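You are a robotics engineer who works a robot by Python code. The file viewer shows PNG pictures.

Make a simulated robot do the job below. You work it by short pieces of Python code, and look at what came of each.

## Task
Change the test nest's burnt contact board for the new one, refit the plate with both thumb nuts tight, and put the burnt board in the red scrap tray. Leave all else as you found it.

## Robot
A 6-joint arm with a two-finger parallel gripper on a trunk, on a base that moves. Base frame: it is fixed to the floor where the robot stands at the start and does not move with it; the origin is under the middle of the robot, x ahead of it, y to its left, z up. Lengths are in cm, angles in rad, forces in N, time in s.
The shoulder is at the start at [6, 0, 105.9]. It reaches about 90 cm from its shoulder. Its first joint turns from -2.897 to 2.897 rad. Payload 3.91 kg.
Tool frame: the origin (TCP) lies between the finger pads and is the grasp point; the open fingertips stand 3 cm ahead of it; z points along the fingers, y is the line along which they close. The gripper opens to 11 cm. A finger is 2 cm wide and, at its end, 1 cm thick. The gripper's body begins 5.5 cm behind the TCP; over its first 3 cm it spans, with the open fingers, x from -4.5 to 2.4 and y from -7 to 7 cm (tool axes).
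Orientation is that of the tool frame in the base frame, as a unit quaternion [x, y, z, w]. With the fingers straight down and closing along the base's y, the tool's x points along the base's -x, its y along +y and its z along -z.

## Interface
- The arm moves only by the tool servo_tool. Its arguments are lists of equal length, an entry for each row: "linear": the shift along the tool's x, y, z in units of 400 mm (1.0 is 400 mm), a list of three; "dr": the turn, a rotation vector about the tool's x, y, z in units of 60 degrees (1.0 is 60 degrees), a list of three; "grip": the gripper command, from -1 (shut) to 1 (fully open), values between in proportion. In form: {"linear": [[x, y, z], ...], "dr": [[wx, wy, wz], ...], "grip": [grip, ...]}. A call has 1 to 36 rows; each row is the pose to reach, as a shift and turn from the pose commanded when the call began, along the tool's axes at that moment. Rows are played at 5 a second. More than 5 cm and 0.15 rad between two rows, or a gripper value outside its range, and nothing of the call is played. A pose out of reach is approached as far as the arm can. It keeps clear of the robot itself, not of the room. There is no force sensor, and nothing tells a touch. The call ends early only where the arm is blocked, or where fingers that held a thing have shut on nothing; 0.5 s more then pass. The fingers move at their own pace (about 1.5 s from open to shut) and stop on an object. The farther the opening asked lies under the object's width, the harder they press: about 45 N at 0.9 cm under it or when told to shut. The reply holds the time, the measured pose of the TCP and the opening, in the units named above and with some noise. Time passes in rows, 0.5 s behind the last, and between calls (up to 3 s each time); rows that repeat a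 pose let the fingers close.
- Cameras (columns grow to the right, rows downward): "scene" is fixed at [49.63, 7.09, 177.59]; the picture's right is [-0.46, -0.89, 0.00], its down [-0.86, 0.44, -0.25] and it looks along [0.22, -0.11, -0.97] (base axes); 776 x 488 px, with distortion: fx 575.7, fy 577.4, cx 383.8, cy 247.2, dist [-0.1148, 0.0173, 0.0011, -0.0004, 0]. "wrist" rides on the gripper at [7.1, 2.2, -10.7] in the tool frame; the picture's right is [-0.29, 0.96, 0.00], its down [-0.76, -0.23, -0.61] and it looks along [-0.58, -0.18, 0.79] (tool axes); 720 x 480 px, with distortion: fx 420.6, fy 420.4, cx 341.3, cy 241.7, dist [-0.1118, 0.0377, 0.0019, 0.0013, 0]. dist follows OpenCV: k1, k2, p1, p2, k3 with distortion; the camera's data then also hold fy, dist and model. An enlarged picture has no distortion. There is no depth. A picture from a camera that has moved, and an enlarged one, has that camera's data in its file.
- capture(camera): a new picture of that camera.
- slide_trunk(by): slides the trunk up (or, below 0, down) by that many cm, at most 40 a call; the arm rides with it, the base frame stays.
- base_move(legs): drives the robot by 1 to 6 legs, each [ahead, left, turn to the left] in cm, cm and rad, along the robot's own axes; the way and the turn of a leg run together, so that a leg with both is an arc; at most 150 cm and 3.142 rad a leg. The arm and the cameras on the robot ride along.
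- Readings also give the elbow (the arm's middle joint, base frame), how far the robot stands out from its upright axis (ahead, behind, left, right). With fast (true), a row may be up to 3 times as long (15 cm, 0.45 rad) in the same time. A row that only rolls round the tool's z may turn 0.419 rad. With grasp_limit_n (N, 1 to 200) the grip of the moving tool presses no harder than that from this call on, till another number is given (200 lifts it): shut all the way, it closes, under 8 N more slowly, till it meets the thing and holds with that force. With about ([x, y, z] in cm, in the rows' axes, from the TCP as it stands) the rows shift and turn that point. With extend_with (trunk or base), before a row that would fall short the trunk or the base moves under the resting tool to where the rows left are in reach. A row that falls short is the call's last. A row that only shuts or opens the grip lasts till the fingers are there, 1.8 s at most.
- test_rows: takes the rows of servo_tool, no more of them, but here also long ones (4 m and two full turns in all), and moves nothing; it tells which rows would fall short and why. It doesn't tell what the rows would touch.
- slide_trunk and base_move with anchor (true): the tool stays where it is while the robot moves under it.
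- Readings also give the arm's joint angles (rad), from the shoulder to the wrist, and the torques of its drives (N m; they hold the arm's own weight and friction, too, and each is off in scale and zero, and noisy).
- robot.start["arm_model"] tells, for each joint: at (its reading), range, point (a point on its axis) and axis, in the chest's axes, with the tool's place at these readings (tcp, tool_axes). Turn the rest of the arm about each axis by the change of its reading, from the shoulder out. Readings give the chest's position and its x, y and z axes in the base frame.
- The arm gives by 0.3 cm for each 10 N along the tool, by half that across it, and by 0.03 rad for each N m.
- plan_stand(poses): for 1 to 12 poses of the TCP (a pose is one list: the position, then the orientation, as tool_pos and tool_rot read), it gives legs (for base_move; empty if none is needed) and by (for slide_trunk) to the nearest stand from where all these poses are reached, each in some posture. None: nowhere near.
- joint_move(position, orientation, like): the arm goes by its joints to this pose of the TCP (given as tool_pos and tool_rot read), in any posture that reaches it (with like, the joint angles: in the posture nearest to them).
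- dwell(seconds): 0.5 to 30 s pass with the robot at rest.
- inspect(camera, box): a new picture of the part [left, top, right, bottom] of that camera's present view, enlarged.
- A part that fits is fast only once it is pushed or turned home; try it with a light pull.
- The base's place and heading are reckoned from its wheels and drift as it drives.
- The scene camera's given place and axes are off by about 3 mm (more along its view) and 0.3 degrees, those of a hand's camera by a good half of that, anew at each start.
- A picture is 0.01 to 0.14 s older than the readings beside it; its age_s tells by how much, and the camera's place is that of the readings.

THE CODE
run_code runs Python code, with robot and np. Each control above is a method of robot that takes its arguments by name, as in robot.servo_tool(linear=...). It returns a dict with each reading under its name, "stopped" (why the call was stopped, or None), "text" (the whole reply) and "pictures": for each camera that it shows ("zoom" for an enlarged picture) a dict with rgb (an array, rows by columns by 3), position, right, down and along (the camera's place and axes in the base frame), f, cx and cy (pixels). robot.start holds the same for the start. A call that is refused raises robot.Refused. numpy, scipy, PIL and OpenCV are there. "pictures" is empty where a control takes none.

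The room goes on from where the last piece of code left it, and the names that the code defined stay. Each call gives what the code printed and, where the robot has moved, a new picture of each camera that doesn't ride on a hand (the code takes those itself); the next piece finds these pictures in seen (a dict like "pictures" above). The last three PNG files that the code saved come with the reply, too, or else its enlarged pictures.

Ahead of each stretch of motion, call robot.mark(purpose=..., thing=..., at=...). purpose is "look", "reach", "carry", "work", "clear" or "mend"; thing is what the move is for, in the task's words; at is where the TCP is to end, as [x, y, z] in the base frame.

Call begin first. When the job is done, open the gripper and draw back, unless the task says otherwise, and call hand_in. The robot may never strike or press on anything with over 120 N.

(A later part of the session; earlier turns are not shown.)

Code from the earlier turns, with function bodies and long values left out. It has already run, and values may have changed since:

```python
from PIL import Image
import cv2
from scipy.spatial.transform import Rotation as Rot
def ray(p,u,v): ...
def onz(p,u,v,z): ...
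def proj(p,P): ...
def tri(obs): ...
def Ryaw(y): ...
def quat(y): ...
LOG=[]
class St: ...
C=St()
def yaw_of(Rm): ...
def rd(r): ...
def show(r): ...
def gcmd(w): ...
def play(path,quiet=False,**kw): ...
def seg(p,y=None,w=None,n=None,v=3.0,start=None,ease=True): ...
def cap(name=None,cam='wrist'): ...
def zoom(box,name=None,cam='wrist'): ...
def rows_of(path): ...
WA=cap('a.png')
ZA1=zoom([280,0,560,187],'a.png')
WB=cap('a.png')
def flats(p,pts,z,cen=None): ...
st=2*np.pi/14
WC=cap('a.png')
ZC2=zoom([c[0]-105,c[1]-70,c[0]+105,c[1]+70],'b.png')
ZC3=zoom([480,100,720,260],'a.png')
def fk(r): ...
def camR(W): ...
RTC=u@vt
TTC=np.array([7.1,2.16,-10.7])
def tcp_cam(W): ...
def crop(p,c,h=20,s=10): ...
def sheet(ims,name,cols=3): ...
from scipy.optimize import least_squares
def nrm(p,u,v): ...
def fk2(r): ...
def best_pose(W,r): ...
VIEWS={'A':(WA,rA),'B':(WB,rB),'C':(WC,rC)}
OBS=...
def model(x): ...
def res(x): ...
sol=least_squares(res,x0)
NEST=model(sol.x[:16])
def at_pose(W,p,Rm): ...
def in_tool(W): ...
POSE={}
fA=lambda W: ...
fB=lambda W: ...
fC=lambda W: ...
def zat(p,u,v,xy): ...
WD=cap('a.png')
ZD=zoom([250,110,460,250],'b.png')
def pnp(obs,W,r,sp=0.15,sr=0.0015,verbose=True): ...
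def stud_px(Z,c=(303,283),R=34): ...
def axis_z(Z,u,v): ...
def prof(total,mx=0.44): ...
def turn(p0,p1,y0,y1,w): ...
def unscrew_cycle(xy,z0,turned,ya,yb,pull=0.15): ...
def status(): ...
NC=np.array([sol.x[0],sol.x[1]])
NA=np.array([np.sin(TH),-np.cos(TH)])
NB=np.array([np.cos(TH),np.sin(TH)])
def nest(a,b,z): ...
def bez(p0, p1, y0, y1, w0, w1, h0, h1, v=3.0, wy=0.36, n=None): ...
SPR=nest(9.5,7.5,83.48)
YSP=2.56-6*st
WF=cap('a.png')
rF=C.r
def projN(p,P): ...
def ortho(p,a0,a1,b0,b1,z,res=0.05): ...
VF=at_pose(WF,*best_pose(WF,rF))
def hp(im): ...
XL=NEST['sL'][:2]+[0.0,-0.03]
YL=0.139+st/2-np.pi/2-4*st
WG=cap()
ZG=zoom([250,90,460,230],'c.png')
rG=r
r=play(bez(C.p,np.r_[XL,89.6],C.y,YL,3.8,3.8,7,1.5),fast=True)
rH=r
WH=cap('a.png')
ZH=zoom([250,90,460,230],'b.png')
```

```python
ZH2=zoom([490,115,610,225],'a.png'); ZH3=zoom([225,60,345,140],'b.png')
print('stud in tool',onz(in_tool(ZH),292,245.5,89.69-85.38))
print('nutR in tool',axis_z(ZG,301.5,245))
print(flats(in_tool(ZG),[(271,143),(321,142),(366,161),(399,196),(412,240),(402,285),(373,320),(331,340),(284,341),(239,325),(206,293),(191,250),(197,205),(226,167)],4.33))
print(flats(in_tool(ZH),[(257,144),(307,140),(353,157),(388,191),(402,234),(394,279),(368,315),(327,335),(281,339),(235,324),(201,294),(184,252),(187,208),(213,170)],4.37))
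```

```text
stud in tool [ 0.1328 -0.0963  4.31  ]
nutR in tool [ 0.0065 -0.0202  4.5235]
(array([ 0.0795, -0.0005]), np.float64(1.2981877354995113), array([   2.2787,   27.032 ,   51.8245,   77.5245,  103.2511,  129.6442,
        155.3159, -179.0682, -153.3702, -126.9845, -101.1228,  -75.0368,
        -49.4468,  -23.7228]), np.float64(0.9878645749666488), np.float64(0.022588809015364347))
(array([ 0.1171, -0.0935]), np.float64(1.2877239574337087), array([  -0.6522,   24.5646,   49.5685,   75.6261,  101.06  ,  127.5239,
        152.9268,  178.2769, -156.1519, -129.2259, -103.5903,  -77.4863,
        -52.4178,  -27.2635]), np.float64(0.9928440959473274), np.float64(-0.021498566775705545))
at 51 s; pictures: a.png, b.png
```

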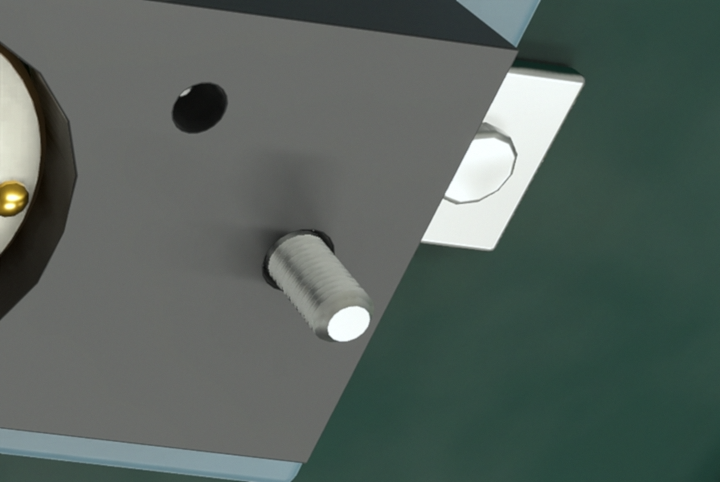

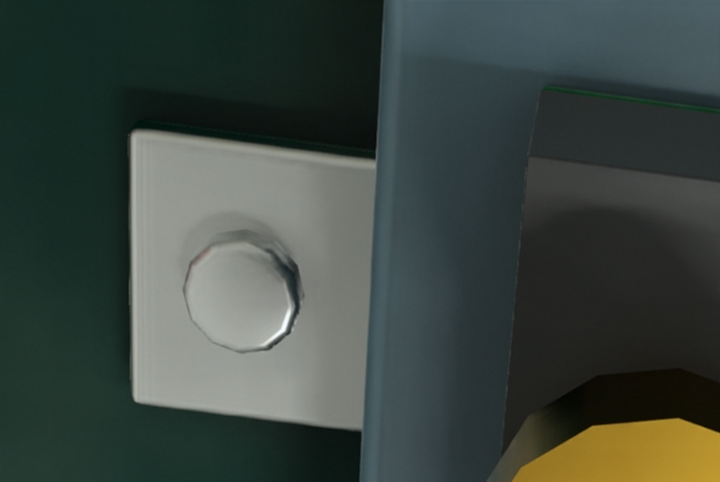

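```python
_model=model
def model(x):
    M=_model(x); c=np.array([x[0],x[1],x[12]])
    M['tLN']=2*c-M['tF'];M['tLF']=2*c-M['tN']; return M
VIEWS['H']=(WH,rH); VIEWS['D']=(WD,LOG[3][3])
OBS+=[('H','sL',ZH,292,245.5),('H','pNL',ZH,185,355),('H','sR',ZH2,348.5,323.5),('H','ph',ZH2,199.5,107.5),('H','pFR',ZH2,518,49),('H','pNR',ZH2,306,463),('H','tF',ZH2,586,77),('H','tN',ZH2,494,250),('H','tLF',ZH3,131,128),('H','tLN',ZH3,133,403),('H','pFL',ZH3,528,157),
('D','sR',ZD,303,285.7),('D','ph',ZD,163,76),('D','pNR',ZD,372,412),('D','tF',ZD,664,55),('D','tN',ZD,617,215)]
OBSN=[(k,n,nrm(p,u,v)) for k,n,p,u,v in OBS]
sol2=least_squares(res,np.r_[sol.x,np.zeros(12)]); sd=np.sqrt(np.diag(np.linalg.inv(sol2.jac.T@sol2.jac)))
print([(n,round(float(a),3),round(float(b),3)) for n,a,b in zip('cx cy th hs zs pl pw zp pa pb ta tb zt oa ob oth dx dy dz rx ry rz hw e ztip'.split(),sol2.x,sd)])
print(sol2.x[25:].reshape(-1,6),np.abs(sol2.fun).max())
XL=XL+[0.07,0.08]
A=np.r_[XL,87.22]
r=play(seg(A,y=YL+0.02,n=3)+[(A,YL+0.02,3.8),(A,YL+0.02,1.4)])
ims=[];status()
robot.mark(purpose='work',thing='left thumb nut',at=[float(XL[0]),float(XL[1]),87.9])
y0=C.y; TL=2.76-y0
r=play(turn(A,A+[0,0,0.1],y0,2.76,1.4),fast=True)
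status(); sheet(ims,'a.png',2)
```

```text
[('cx', 63.937, 0.035), ('cy', -11.692, 0.03), ('th', -0.289, 0.002), ('hs', 4.582, 0.022), ('zs', 85.302, 0.094), ('pl', 5.765, 0.027), ('pw', 2.476, 0.012), ('zp', 83.935, 0.098), ('pa', 2.888, 0.015), ('pb', 1.487, 0.009), ('ta', 9.121, 0.044), ('tb', 1.163, 0.007), ('zt', 80.371, 0.112), ('oa', 0.008, 0.005), ('ob', -0.006, 0.006), ('oth', 0.001, 0.001), ('dx', 0.095, 0.043), ('dy', 0.144, 0.027), ('dz', -0.095, 0.083), ('rx', 0.0, 0.001), ('ry', 0.0, 0.002), ('rz', 0.0, 0.002), ('hw', 0.963, 0.014), ('e', 0.075, 0.02), ('ztip', 3.01, 0.057)]
[[-0.0476 -0.0445 -0.0171 -0.0003  0.0005 -0.0004]
 [ 0.0298  0.0339  0.047  -0.0002 -0.      0.0002]
 [ 0.0286 -0.0057 -0.038  -0.0008  0.0002 -0.    ]
 [-0.0084 -0.039   0.0112  0.0002 -0.0002  0.0004]
 [-0.0024  0.0553 -0.0031  0.0004 -0.0003 -0.0002]] 1.8079025804953095
t 53.1 pos [65.22 -7.39 87.31] err [-0.0824 -0.1277  0.09  ] yaw -2.983 err -0.001 z [ 0.  0. -1.] w 2.36 stop None
   q [0.154, 0.84, 0.0, 1.456, 0.002, 0.843, 2.831] tau [1.85, -19.41, 0.12, -5.28, -0.34, 0.12, -0.19]
   stud (array([304.1742, 282.3684]), np.int32(1045), np.int32(300)) fk dz 0.257 tau sum -24.69
t 56.3 pos [65.29 -7.33 87.37] err [-0.0124 -0.0677  0.05  ] yaw 2.767 err 0.007 z [ 0.0043  0.0012 -1.    ] w 2.32 stop None
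   q [0.154, 0.838, 0.0, 1.457, 0.002, 0.843, -2.92] tau [0.92, -17.15, 0.35, -3.78, -0.29, 0.25, -0.19]
   stud (array([304.0872, 278.031 ]), np.int32(1032), np.int32(296)) fk dz 0.245 tau sum -20.93
at 56 s; pictures: scene, a.png
```

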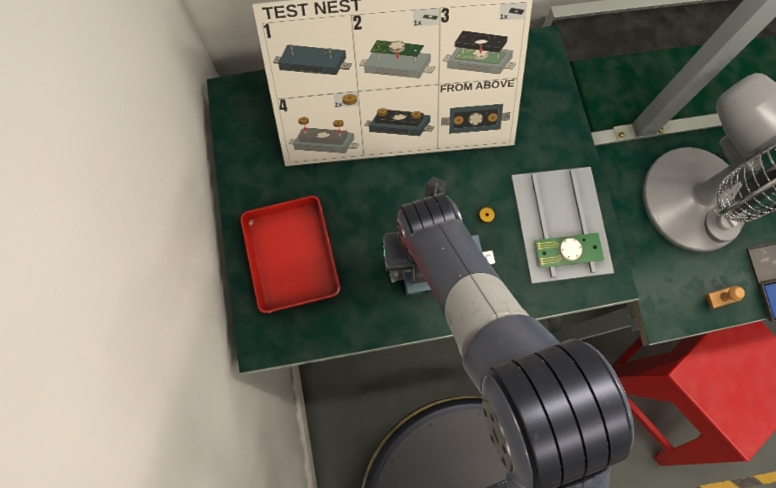

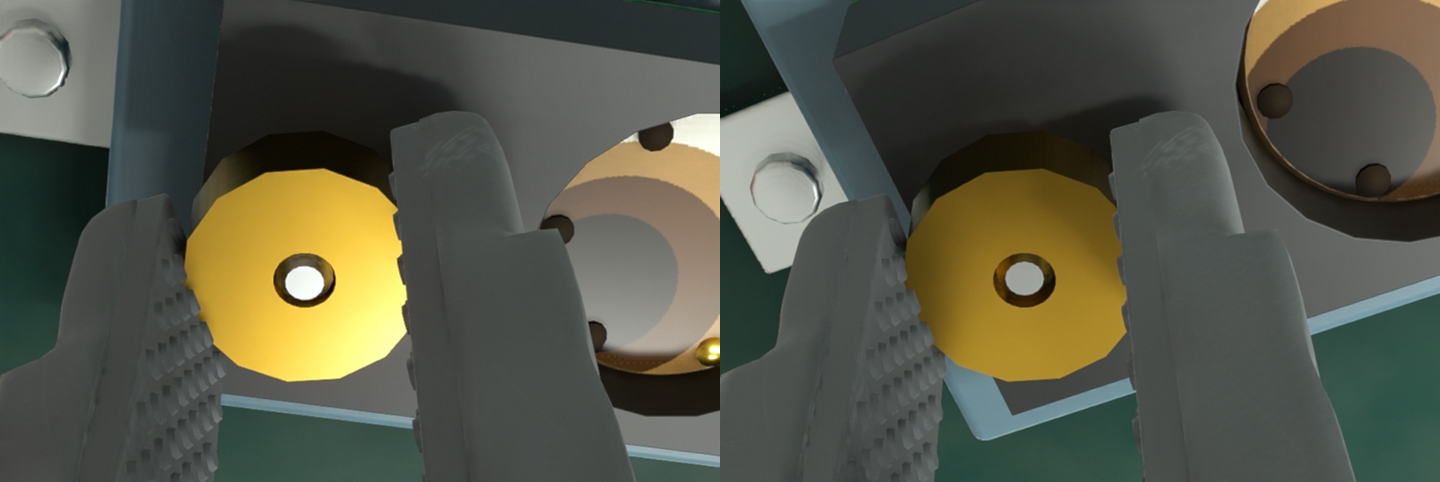

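```python
NEST=model(sol2.x[:16]); TT=TTC+sol2.x[16:19]; RT=Rot.from_rotvec(sol2.x[19:22]).as_matrix()@RTC
TH=sol2.x[2]; NC=sol2.x[:2].copy(); NA=np.array([np.sin(TH),-np.cos(TH)]); NB=np.array([np.cos(TH),np.sin(TH)])
for i,(k,(W,r)) in enumerate(VIEWS.items()):
    d=sol2.x[25+6*i:31+6*i]; p,Rm=best_pose(W,r); POSE[k]=(p+d[:3],Rot.from_rotvec(d[3:]).as_matrix()@Rm)
XL=XL+[0,-0.04]
ims=[]
for i in range(4):
    TL=unscrew_cycle(XL,87.2,TL,2.76-13*st,2.76,pull=0.06 if i<3 else 0.3); print('turns',TL/6.283)
    ts,dz,Z=status()
    if C.r['stopped']: break
sheet(ims,'a.png',2)
```

```text
t 63.9 pos [65.29 -7.33 87.37] err [-0.0124 -0.0277 -0.0743] yaw 2.759 err -0.001 z [ 0.0004  0.002  -1.    ] w 2.44 stop None
   q [0.155, 0.84, 0.0, 1.454, 0.003, 0.85, -2.915] tau [1.19, -19.48, 0.38, -5.02, -0.28, 0.44, -0.17]
turns 1.8425877781722984
   stud (array([303.8414, 277.3182]), np.int32(1034), np.int32(295)) fk dz 0.068 tau sum -24.50
t 71.5 pos [65.19 -7.3  87.58] err [-0.1124  0.0023  0.0429] yaw 2.763 err 0.003 z [-0.0016  0.0023 -1.    ] w 2.38 stop None
   q [0.155, 0.838, 0.0, 1.452, 0.003, 0.855, -2.92] tau [1.89, -19.68, 0.36, -6.18, -0.36, -0.17, -0.16]
turns 2.7711865934940807
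   stud (array([302.8915, 271.1329]), np.int32(903), np.int32(287)) fk dz 0.135 tau sum -25.86
t 78.9 pos [65.17 -7.3  87.57] err [-0.1324  0.0023 -0.06  ] yaw 2.761 err 0.001 z [-0.0035  0.0027 -1.    ] w 2.43 stop None
   q [0.154, 0.838, 0.0, 1.452, 0.003, 0.857, -2.915] tau [1.73, -21.26, 0.35, -7.13, -0.3, -0.24, -0.17]
turns 3.699785408815863
   stud (array([302.3979, 270.348 ]), np.int32(842), np.int32(285)) fk dz 0.031 tau sum -28.39
t 86.3 pos [65.19 -7.27 87.98] err [-0.1124  0.0323  0.0172] yaw 2.759 err -0.001 z [-0.0039  0.0008 -1.    ] w 2.45 stop None
   q [0.152, 0.827, 0.0, 1.452, -0.003, 0.862, -2.909] tau [0.82, -20.12, 0.29, -5.39, -0.04, -0.1, -0.12]
turns 4.628384224137645
   stud (array([304.349 , 261.0201]), np.int32(149), np.int32(266)) fk dz 0.235 tau sum -25.51
at 86 s; pictures: scene, a.png
```

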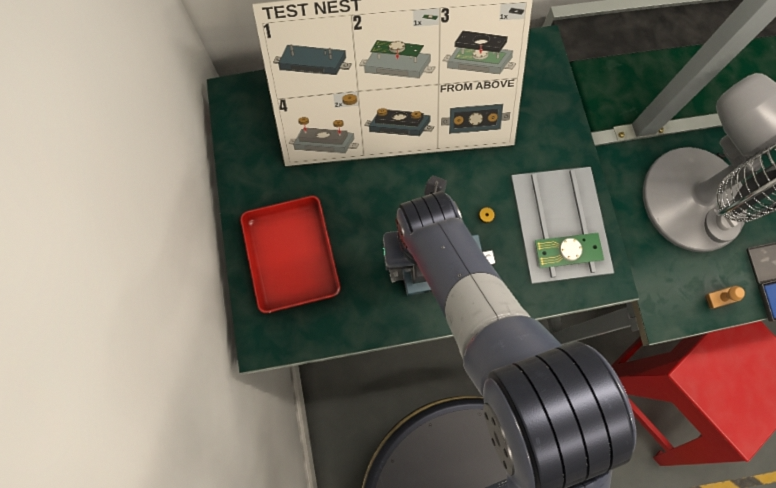

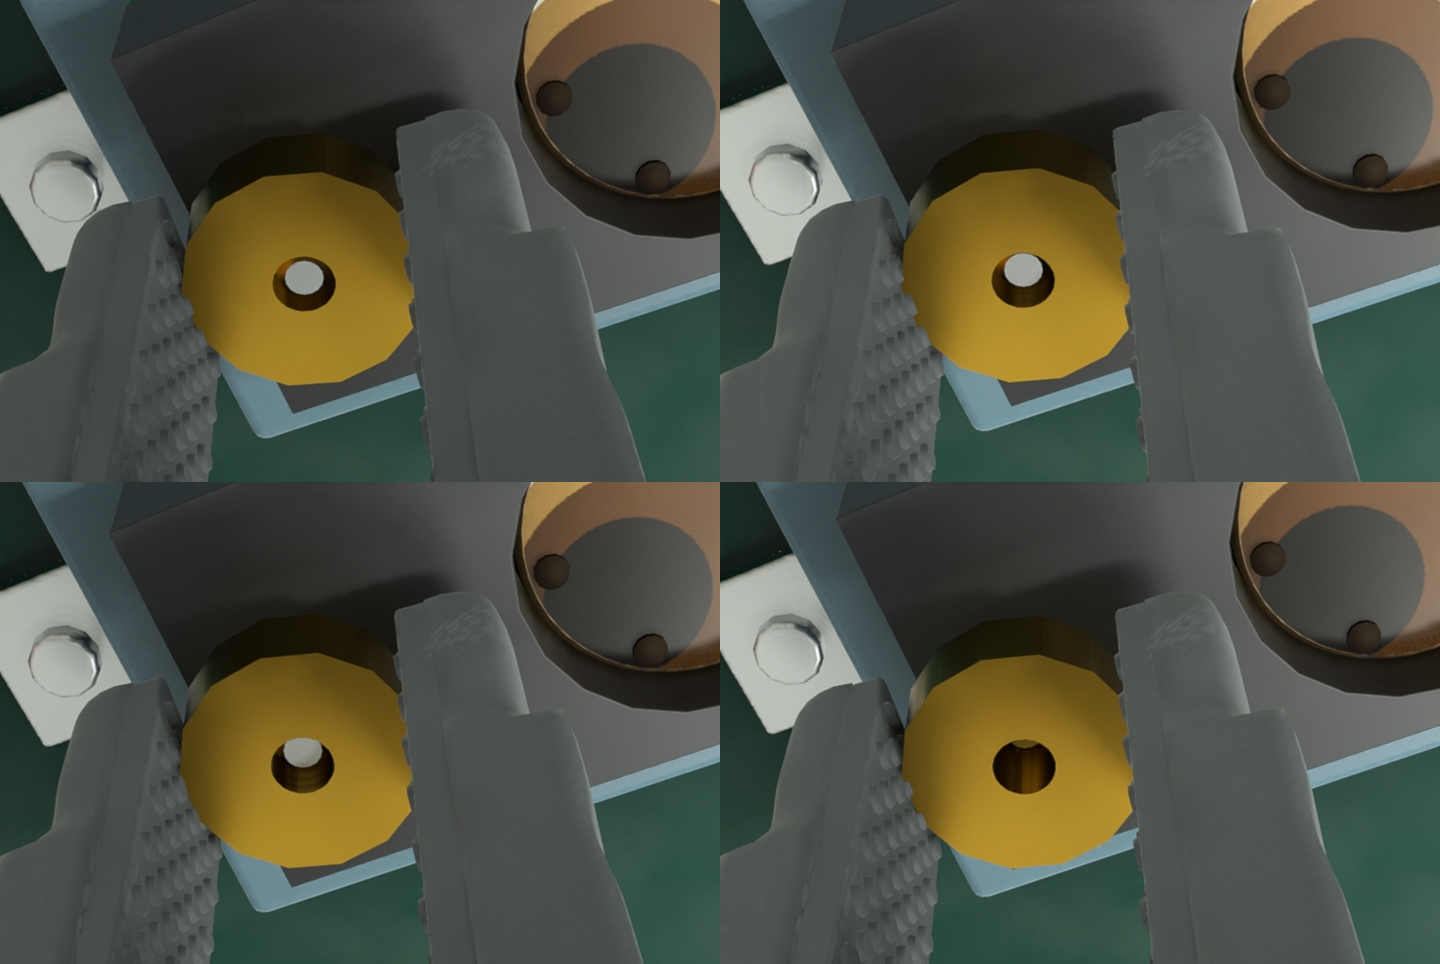

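```python
SPL=nest(-9.5,7.5,83.09); YSL=2.76-6*st
robot.mark(purpose='carry',thing='left thumb nut',at=[float(a) for a in SPL])
up=C.p+[0,0,1.5]
path=seg(up,n=3)+bez(up,SPL+[0,0,2.5],C.y,YSL,1.4,1.4,1.5,5)+[(SPL+[0,0,h],YSL,1.4) for h in (1.2,0.4,0)]
r=play(path,fast=True)
if not r['stopped']:
    robot.mark(purpose='clear',thing='left thumb nut',at=[float(a) for a in SPL+[0,0,2.2]])
    r=play([(SPL,YSL,3.8),(SPL,YSL,3.8),(SPL+[0,0,0.7],YSL,3.8),(SPL+[0,0,2.2],YSL,3.8)])
    WI=cap(); ZI=zoom([250,90,460,230],'c.png'); rI=r
    YP=TH-np.pi/2
    robot.mark(purpose='reach',thing='plate',at=[float(a) for a in nest(0,0,85.7)])
    r=play(bez(C.p,nest(0,0,89.0),C.y,YP,3.8,6.6,8,2.5),fast=True); rJ=r
    WJ=cap('a.png')
```

```text
t 89.6 pos [73.65 -4.69 83.28] err [-0.1811  0.0305  0.19  ] yaw 0.070 err 0.003 z [-0.002  -0.0001 -1.    ] w 2.45 stop None
   q [0.086, 1.082, 0.0, 1.103, 0.002, 0.958, -0.155] tau [0.41, -22.23, 0.05, -5.84, -0.04, -0.13, -0.1]
t 91.0 pos [73.65 -4.72 85.33] err [-0.1811  0.0005  0.04  ] yaw 0.072 err 0.005 z [-0.004  -0.0001 -1.    ] w 3.87 stop None
   q [0.086, 1.044, 0.0, 1.107, 0.002, 0.995, -0.155] tau [0.93, -22.24, 0.28, -6.17, 0.01, 0.11, -0.21]
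t 92.8 pos [ 63.96 -11.91  89.15] err [ 0.023  -0.2175  0.15  ] yaw -1.862 err -0.002 z [ 0.0044  0.0008 -1.    ] w 6.65 stop None
   q [0.251, 0.796, 0.0, 1.47, 0.002, 0.874, 1.607] tau [0.31, -19.3, 0.15, -6.16, -0.12, 0.08, -0.21]
at 93 s; pictures: scene, c.png, a.png
```

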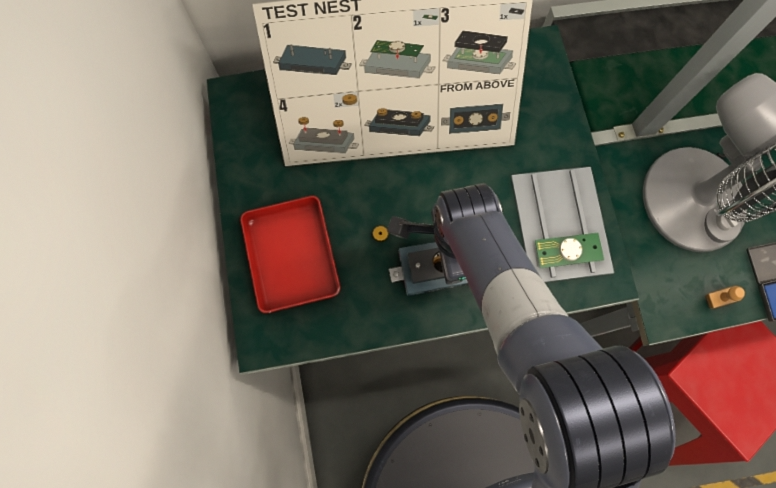

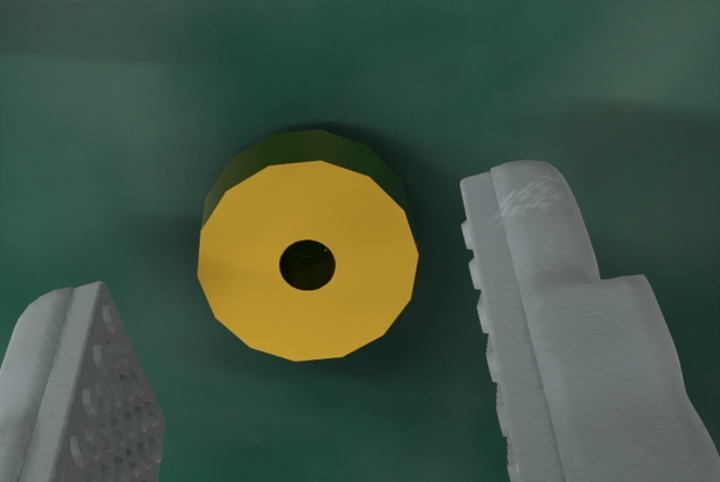

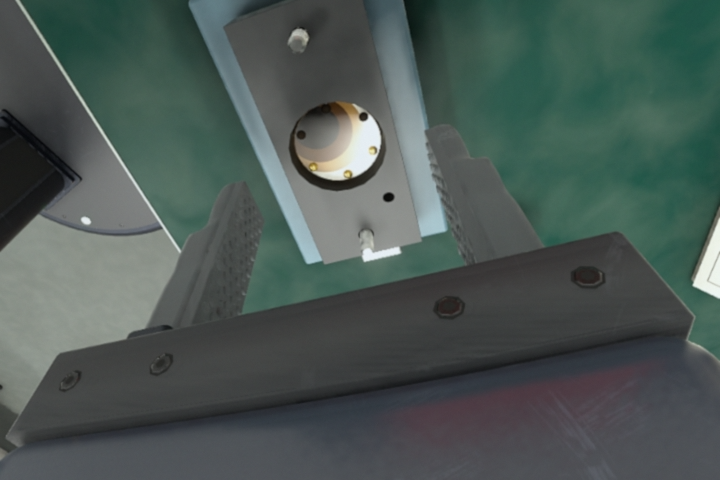

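```python
ZJ1=zoom([210,0,330,80],'a.png'); ZJ2=zoom([305,185,435,272],'b.png')
VI=at_pose(ZI,*best_pose(WI,rI)); VG=at_pose(ZG,*best_pose(WG,rG))
NUTL=flats(VI,[(272,164),(321,161),(368,177),(403,210),(419,254),(412,298),(386,336),(344,357),(297,361),(251,348),(216,318),(197,276),(200,230),(226,190)],81.2)
NUTR=flats(VG,[(271,143),(321,142),(366,161),(399,196),(412,240),(402,285),(373,320),(331,340),(284,341),(239,325),(206,293),(191,250),(197,205),(226,167)],81.2)
print(NUTL,NUTR,SPL,SPR)
```

```text
(array([73.7551, -4.6906]), np.float64(1.3074068427124776), array([-175.4751,  160.318 ,  135.3278,  109.9086,   83.8188,   58.3815,
         32.4842,    6.9645,  -18.723 ,  -44.9214,  -70.7605,  -97.0921,
       -123.0889, -148.7022]), np.float64(0.9847393457498245), np.float64(0.11032340813252686)) (array([ 68.3441, -22.903 ]), np.float64(1.3089900137284083), array([ 170.0874,  145.3244,  120.5487,   94.882 ,   69.1817,   42.7904,
         17.0977,   -8.543 ,  -34.2489,  -60.6184,  -86.453 , -112.5234,
       -138.1239, -163.8794]), np.float64(0.98790818483397), np.float64(-0.15518272093848748)) [73.8311 -4.7205 83.09  ] [ 68.4248 -22.9273  83.32  ]
at 93 s; pictures: a.png, b.png
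```

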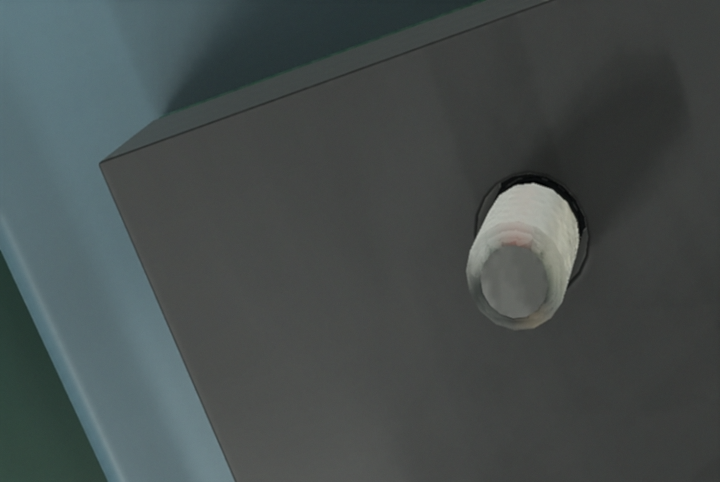

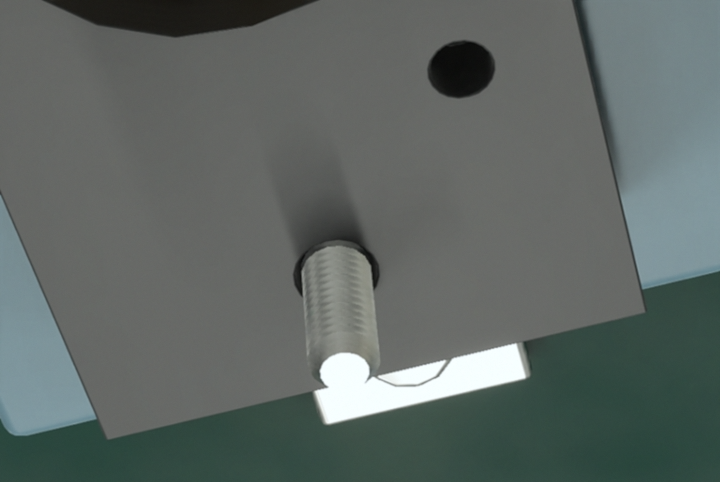

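```python
def ab(P): 
    P=np.array(P); return np.r_[(P[:2]-NC)@NA,(P[:2]-NC)@NB,P[2:]]
p,Rm=pnp([('sL',ZJ1,515,281),('pNL',ZJ1,99,163),('sR',ZJ2,344.5,371),('ph',ZJ2,461.5,69),('pNR',ZJ2,107,440),('pFR',ZJ2,646,312),('tN',ZJ2,325,425),('tF',ZJ2,531,377)],WJ,rJ)
print('tip centre in nest',ab(p+Rm@[0,0,3]),'yaw',yaw_of(Rm)-YP)
VJ1=at_pose(ZJ1,p,Rm);VJ2=at_pose(ZJ2,p,Rm)
print('hole dia',np.linalg.norm(onz(VJ2,293,277,83.935)-onz(VJ2,380,270,83.935)),'tip dia',np.linalg.norm(onz(VJ2,319,372,85.3)-onz(VJ2,370,370,85.3)),'stud',np.linalg.norm(onz(VJ2,306,360,85.15)-onz(VJ2,380,356,85.15)))
e=p+Rm@[0,0,3]-C.p; e[2]=0
G=nest(0,0,85.58)-0.7*e; yg=YP-0.7*(yaw_of(Rm)-YP)
r=play(seg(G,y=yg,n=3)+[(G,yg,6.6),(G,yg,4.0)]); rK=r
WK=cap('a.png'); ZK1=zoom([195,10,345,110],'b.png'); ZK2=zoom([300,205,450,305],'c.png')
```

```text
pnp [ 63.8823 -11.8333  89.2   ] vs cmd [-0.0547 -0.1408  0.2   ] yaw -1.859 z [ 0.0025  0.0003 -1.    ] res [-0.3  0.1  0.2  0.2 -0.2  0.6 -0.4 -0.5  0.2  0.5  0.5  1.1 -0.3 -0.
 -0.  -0.7  0.2 -0.  -0.2 -0.3  0.2 -0.2]
tip centre in nest [ 0.1475 -0.0055 86.2   ] yaw 0.0004606659377861533
hole dia 0.7498018759820859 tip dia 0.4145151339369965 stud 0.60519998432503
t 94.5 pos [ 64.   -11.68  85.63] err [ 0.0299 -0.0854  0.05  ] yaw -1.855 err 0.005 z [ 0.  0. -1.] w 4.9 stop None
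   q [0.248, 0.867, 0.0, 1.475, 0.0, 0.798, 1.607] tau [0.76, -19.64, 0.29, -5.53, -0.03, -0.01, -0.15]
at 95 s; pictures: scene, a.png, b.png, c.png
```

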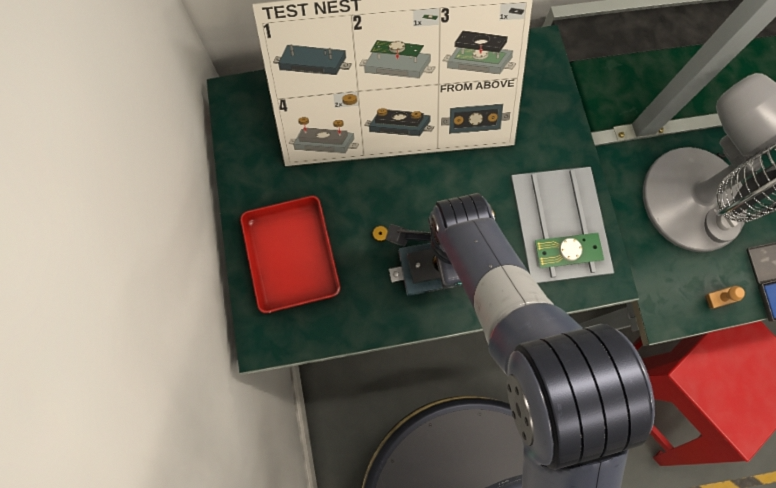

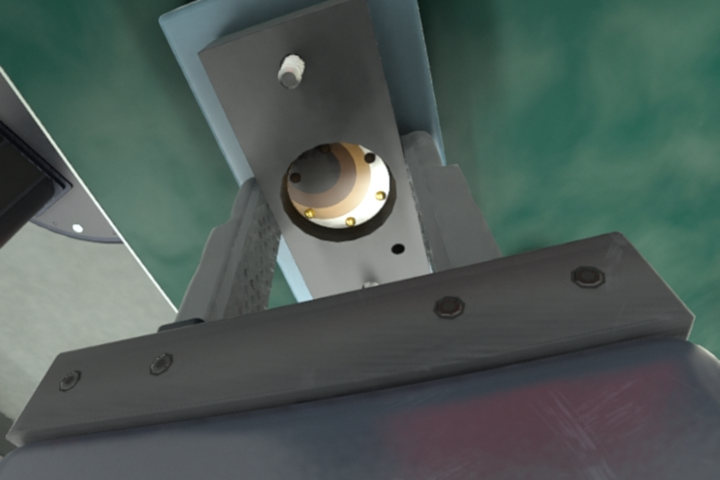

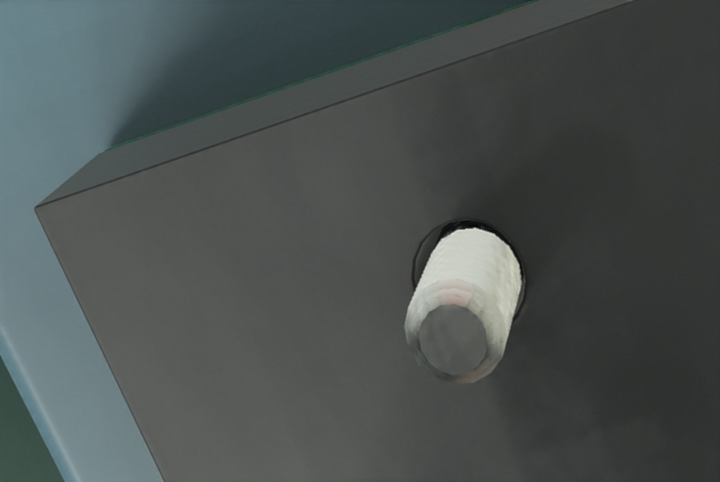

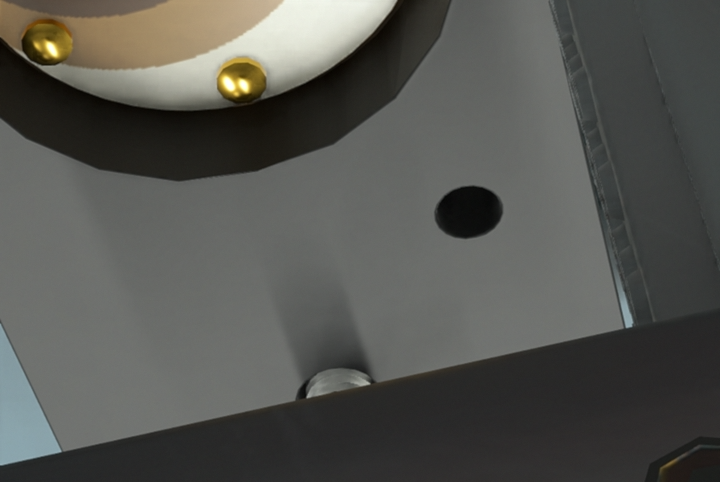

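```python
GP=G.copy(); YGP=yg
SPP=GP+np.r_[9.5*NB,-2.42]
robot.mark(purpose='carry',thing='plate',at=[float(a) for a in SPP])
r=play([(GP+[0,0,h],YGP,4.0) for h in (0.3,0.9,1.7,2.6,3.5)]); rL=r
WL=cap('a.png'); ZL1=zoom([195,0,345,100],'b.png'); ZL2=zoom([300,205,450,305],'c.png')
```

```text
t 95.8 pos [ 63.9  -11.62  89.07] err [-0.0701 -0.0254 -0.01  ] yaw -1.855 err 0.005 z [ 0.0012 -0.0016 -1.    ] w 4.9 stop None
   q [0.246, 0.798, 0.0, 1.468, 0.0, 0.873, 1.609] tau [0.88, -18.73, 0.37, -6.12, 0.01, 0.04, -0.22]
at 96 s; pictures: scene, a.png, b.png, c.png
```

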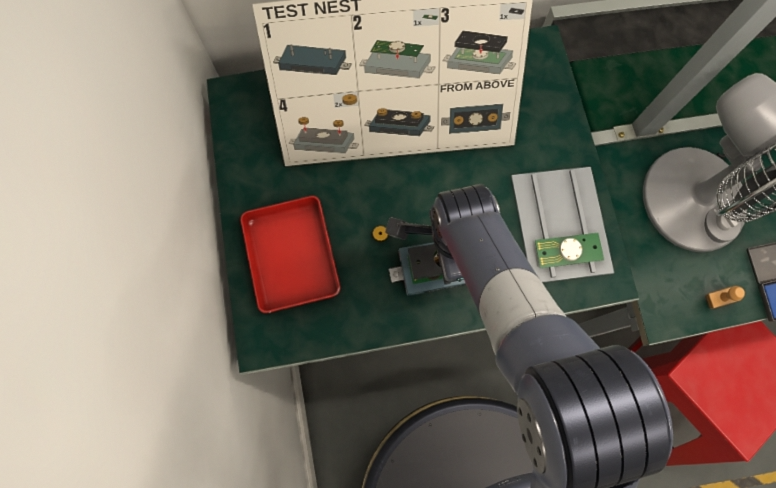

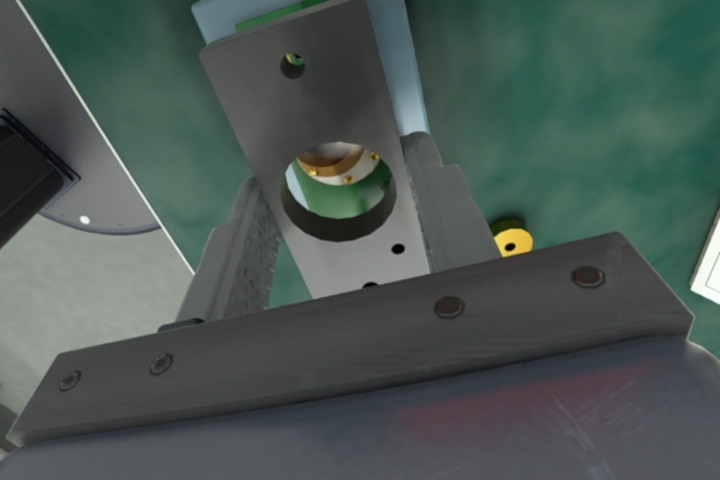

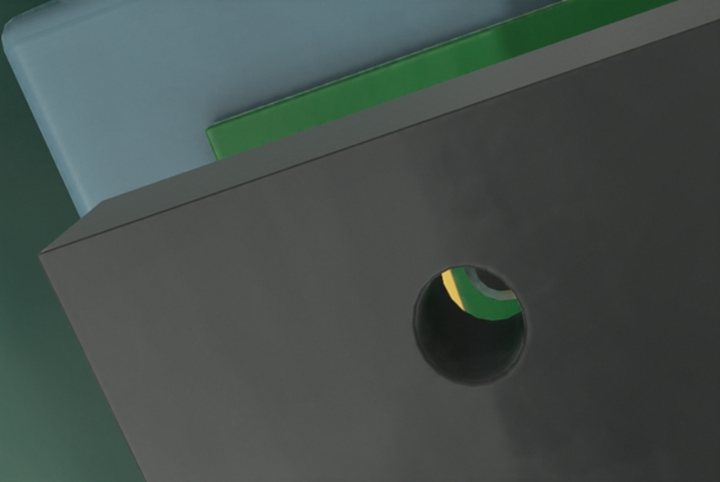

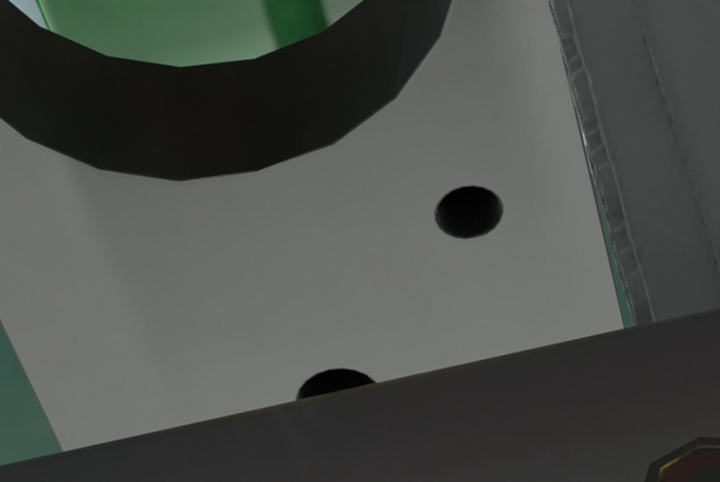

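```python
ZL3=zoom([330,0,480,100]); ZL4=zoom([270,130,420,230])
path=bez(C.p,SPP+[0,0,3.0],YGP,YGP,4.0,4.0,1.6,4.5,v=2.5)+[(SPP+[0,0,h],YGP,4.0) for h in (1.6,0.5,0)]
r=play(path)
if not r['stopped']:
    robot.mark(purpose='clear',thing='plate',at=[float(a) for a in SPP+[0,0,2.5]])
    r=play([(SPP,YGP,6.3),(SPP,YGP,6.3),(SPP+[0,0,0.8],YGP,6.3),(SPP+[0,0,2.5],YGP,6.3)]); rM=r
    WM=cap('c.png')
    robot.mark(purpose='reach',thing='burnt contact board',at=[float(a) for a in nest(0,0,85.4)])
    r=play(bez(C.p,GP+[0,0,2.8],C.y,YGP,6.3,5.6,5,2.5)); rN=r
    WN=cap('a.png'); ZN1=zoom([215,0,395,120],'b.png'); ZN2=zoom([275,150,455,270],'c.png')
```

```text
t 97.9 pos [ 73.11 -14.4   83.16] err [ 0.033 -0.101  0.   ] yaw -1.855 err 0.005 z [ 0.0012 -0.0016 -1.    ] w 4.9 stop None
   q [0.255, 1.101, 0.0, 1.059, 0.0, 0.979, 1.602] tau [0.52, -23.63, 0.21, -5.98, 0.16, -0.09, -0.19]
t 99.3 pos [ 72.91 -14.27  85.51] err [-0.167  0.029 -0.15 ] yaw -1.855 err 0.005 z [ 0.  0. -1.] w 6.29 stop None
   q [0.253, 1.059, 0.0, 1.061, 0.0, 1.019, 1.602] tau [0.54, -22.41, 0.35, -6.5, -0.01, 0.04, -0.15]
t 101.1 pos [ 63.77 -11.65  88.45] err [-0.2001 -0.0554  0.07  ] yaw -1.855 err 0.005 z [ 0.0012 -0.0016 -1.    ] w 5.54 stop None
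   q [0.246, 0.81, 0.0, 1.473, 0.0, 0.857, 1.609] tau [1.21, -18.87, 0.34, -5.82, 0.02, -0.09, -0.19]
at 101 s; pictures: scene, a.png, b.png, c.png
```

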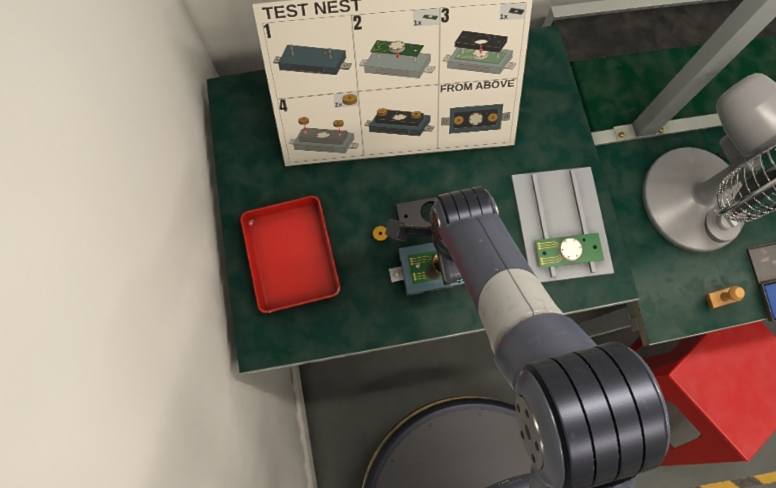

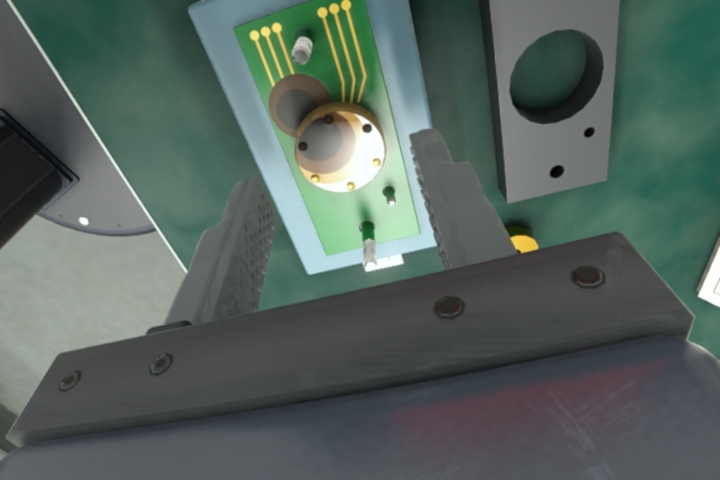

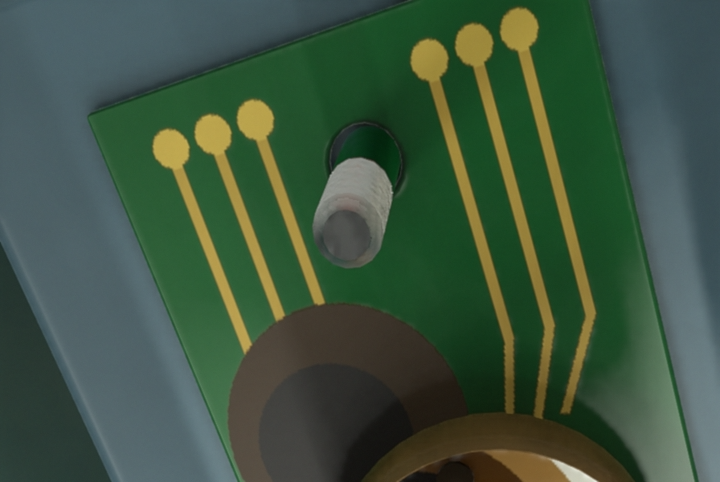

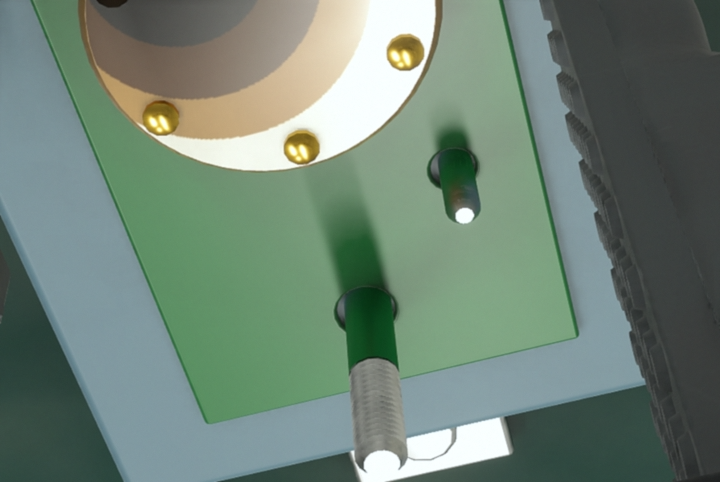

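```python
ZN3=zoom([270,90,420,200],'a.png'); ZN4=zoom([295,215,445,290],'b.png')
NEST['pin']=nest(2.888,1.487,83.39)
pN,RN=pnp([('sL',ZN1,345,236),('sR',ZN2,382,463),('pin',ZN2,464,215.5),('tF',ZN2,512,453)],WN,rN)
print(ab(pN+RN@[0,0,3]))
V1=at_pose(ZN1,pN,RN);V2=at_pose(ZN2,pN,RN)
print('holeR',zat(V2,366,310,NEST['sR']),'pinhole',zat(V2,453,169,NEST['pin']))
for z in (82.2,82.3):
    print([ab(onz(*o,z)) for o in [(V1,88,116),(V2,207,423),(V2,579,335),(V1,366,162),(V2,366,310),(V2,453,169)]])
print('ball',tri([(V2,301.5,147.5),(at_pose(ZC2,*POSE['C']),123,128),(at_pose(ZA1,*POSE['A']),288,248)]))
for z in (83.1,83.3): print(flats(V2,[(80,20),(96,78),(135,127),(200,162),(262,172),(340,159),(400,115),(432,60),(442,10)],z)[:2])
```

```text
pnp [ 63.8912 -11.571   88.5134] vs cmd [-0.0789  0.0236  0.1334] yaw -1.854 z [ 0.0005 -0.0016 -1.    ] res [ 0.2  0.   0.5  0.  -0.2 -0.   0.4 -0.  -0.4  0.9 -0.7 -0.6  0.7 -0.3]
[-0.0991 -0.0758 85.5134]
holeR [ 62.6105 -16.0733  82.35  ] pinhole [ 64.5197 -14.8765  82.3762]
[array([-5.7456, -2.5385, 82.2   ]), array([ 5.8585, -2.5267, 82.2   ]), array([ 5.8404,  2.4607, 82.2   ]), array([-4.5687, -0.0445, 82.2   ]), array([ 4.6826, -0.044 , 82.2   ]), array([ 2.9928,  1.4576, 82.2   ])]
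[array([-5.7548, -2.5109, 82.3   ]), array([ 5.7814, -2.4992, 82.3   ]), array([ 5.7634,  2.459 , 82.3   ]), array([-4.5848, -0.0315, 82.3   ]), array([ 4.6123, -0.031 , 82.3   ]), array([ 2.9324,  1.4618, 82.3   ])]
ball (array([ 63.4606, -13.2092,  83.2966]), [0.008, 0.013, 0.014])
(array([ 63.8852, -11.7322]), np.float64(1.9139573963731873))
(array([ 63.9373, -11.6526]), np.float64(1.8903285461844426))
at 101 s; pictures: a.png, b.png
```

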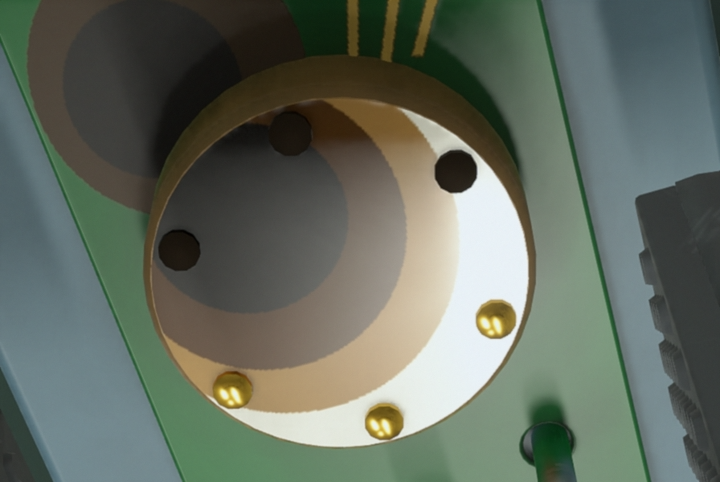

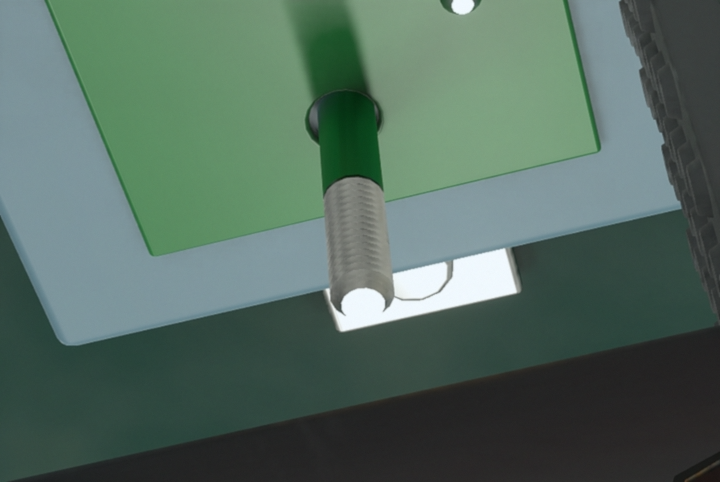

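```python
GB=nest(-0.03,0.04,85.38); YB=YP-0.005
r=play(seg(GB,y=YB,w=5.2,n=3)+[(GB,YB,5.2),(GB,YB,3.1)]); rO=r
WO=cap('a.png'); ZO1=zoom([205,0,385,120],'b.png'); ZO2=zoom([275,180,455,300],'c.png')
```

```text
t 102.8 pos [ 63.88 -11.88  85.41] err [-0.1039 -0.2049  0.03  ] yaw -1.863 err 0.001 z [-0.0032 -0.0024 -1.    ] w 3.7 stop None
   q [0.248, 0.873, 0.0, 1.473, -0.002, 0.798, 1.618] tau [0.67, -19.69, 0.12, -5.32, 0.0, -0.02, -0.16]
at 103 s; pictures: scene, a.png, b.png, c.png
```

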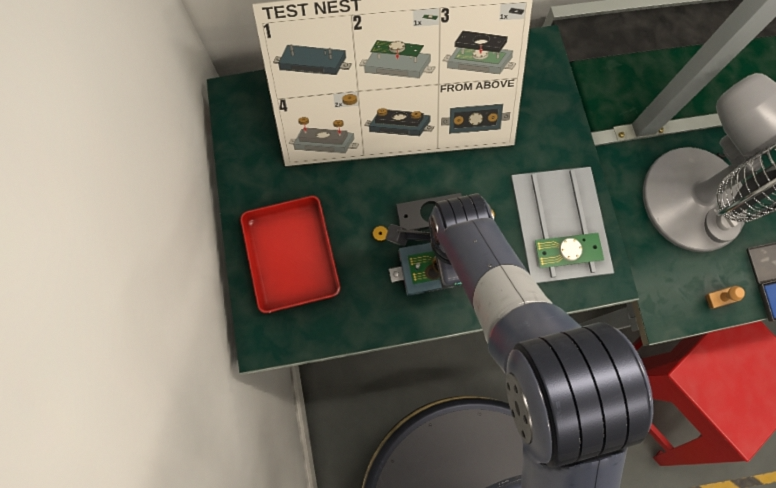

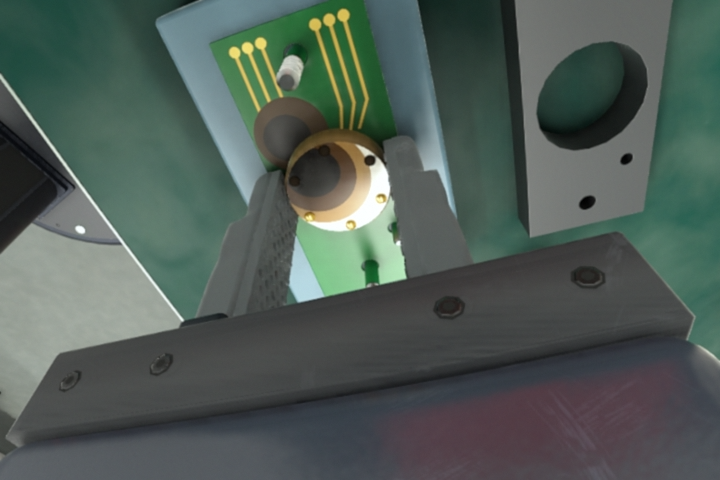

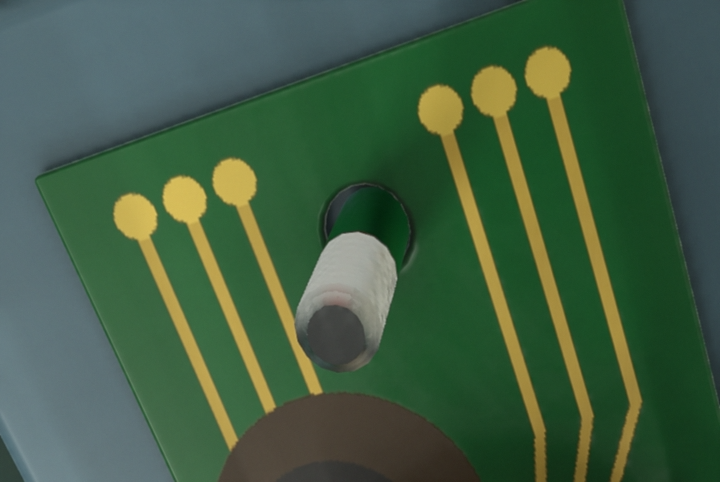

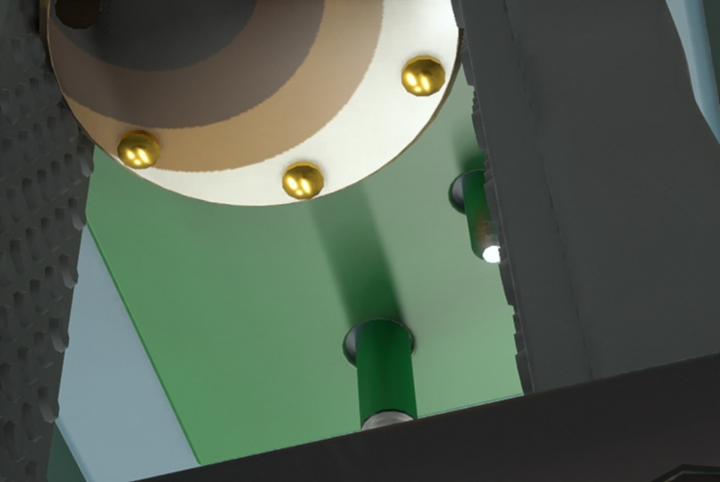

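```python
TP=np.array([76.9,10.4,83.5]); YT=-0.225
robot.mark(purpose='carry',thing='burnt contact board',at=[float(a) for a in TP])
r=play([(GB+[0,0,h],YB,3.1) for h in (0.3,0.9,1.7,2.6,3.6)]); rP=r
WP=cap('c.png'); ZP1=zoom([180,0,360,120]); ZP2=zoom([275,180,455,300]); ZP3=zoom([330,0,480,100])
ts=r['joint torques'][1]+r['joint torques'][3]
print(ts)
if not r['stopped'] and r['grip_width']>3.6 and ts>-27:
    path=bez(C.p,TP+[0,0,3.5],YB,YT,3.1,3.1,3.5,5,v=3.0,wy=0.2)+[(TP+[0,0,h],YT,3.1) for h in (1.8,0.6,0)]
    print(robot.test_rows(**rows_of(path))['text'])
    r=play(path,fast=True); rQ=r
    WQ=cap('a.png')
```

```text
t 104.4 pos [ 63.82 -11.56  88.96] err [-0.1639  0.1151 -0.02  ] yaw -1.863 err 0.001 z [-0.0032 -0.0024 -1.    ] w 3.7 stop None
   q [0.246, 0.799, 0.0, 1.468, -0.002, 0.874, 1.618] tau [1.3, -18.78, 0.25, -6.06, -0.01, 0.08, -0.2]
-24.84
every row is in reach
t 107.9 pos [76.96 10.27 83.6 ] err [ 0.06 -0.13  0.1 ] yaw -0.226 err -0.001 z [-0.0002 -0.002  -1.    ] w 3.7 stop None
   q [-0.169, 1.164, 0.0, 0.911, 0.0, 1.066, 0.398] tau [0.02, -25.36, 0.23, -6.5, 0.05, -0.07, -0.09]
at 108 s; pictures: scene, c.png, a.png
```

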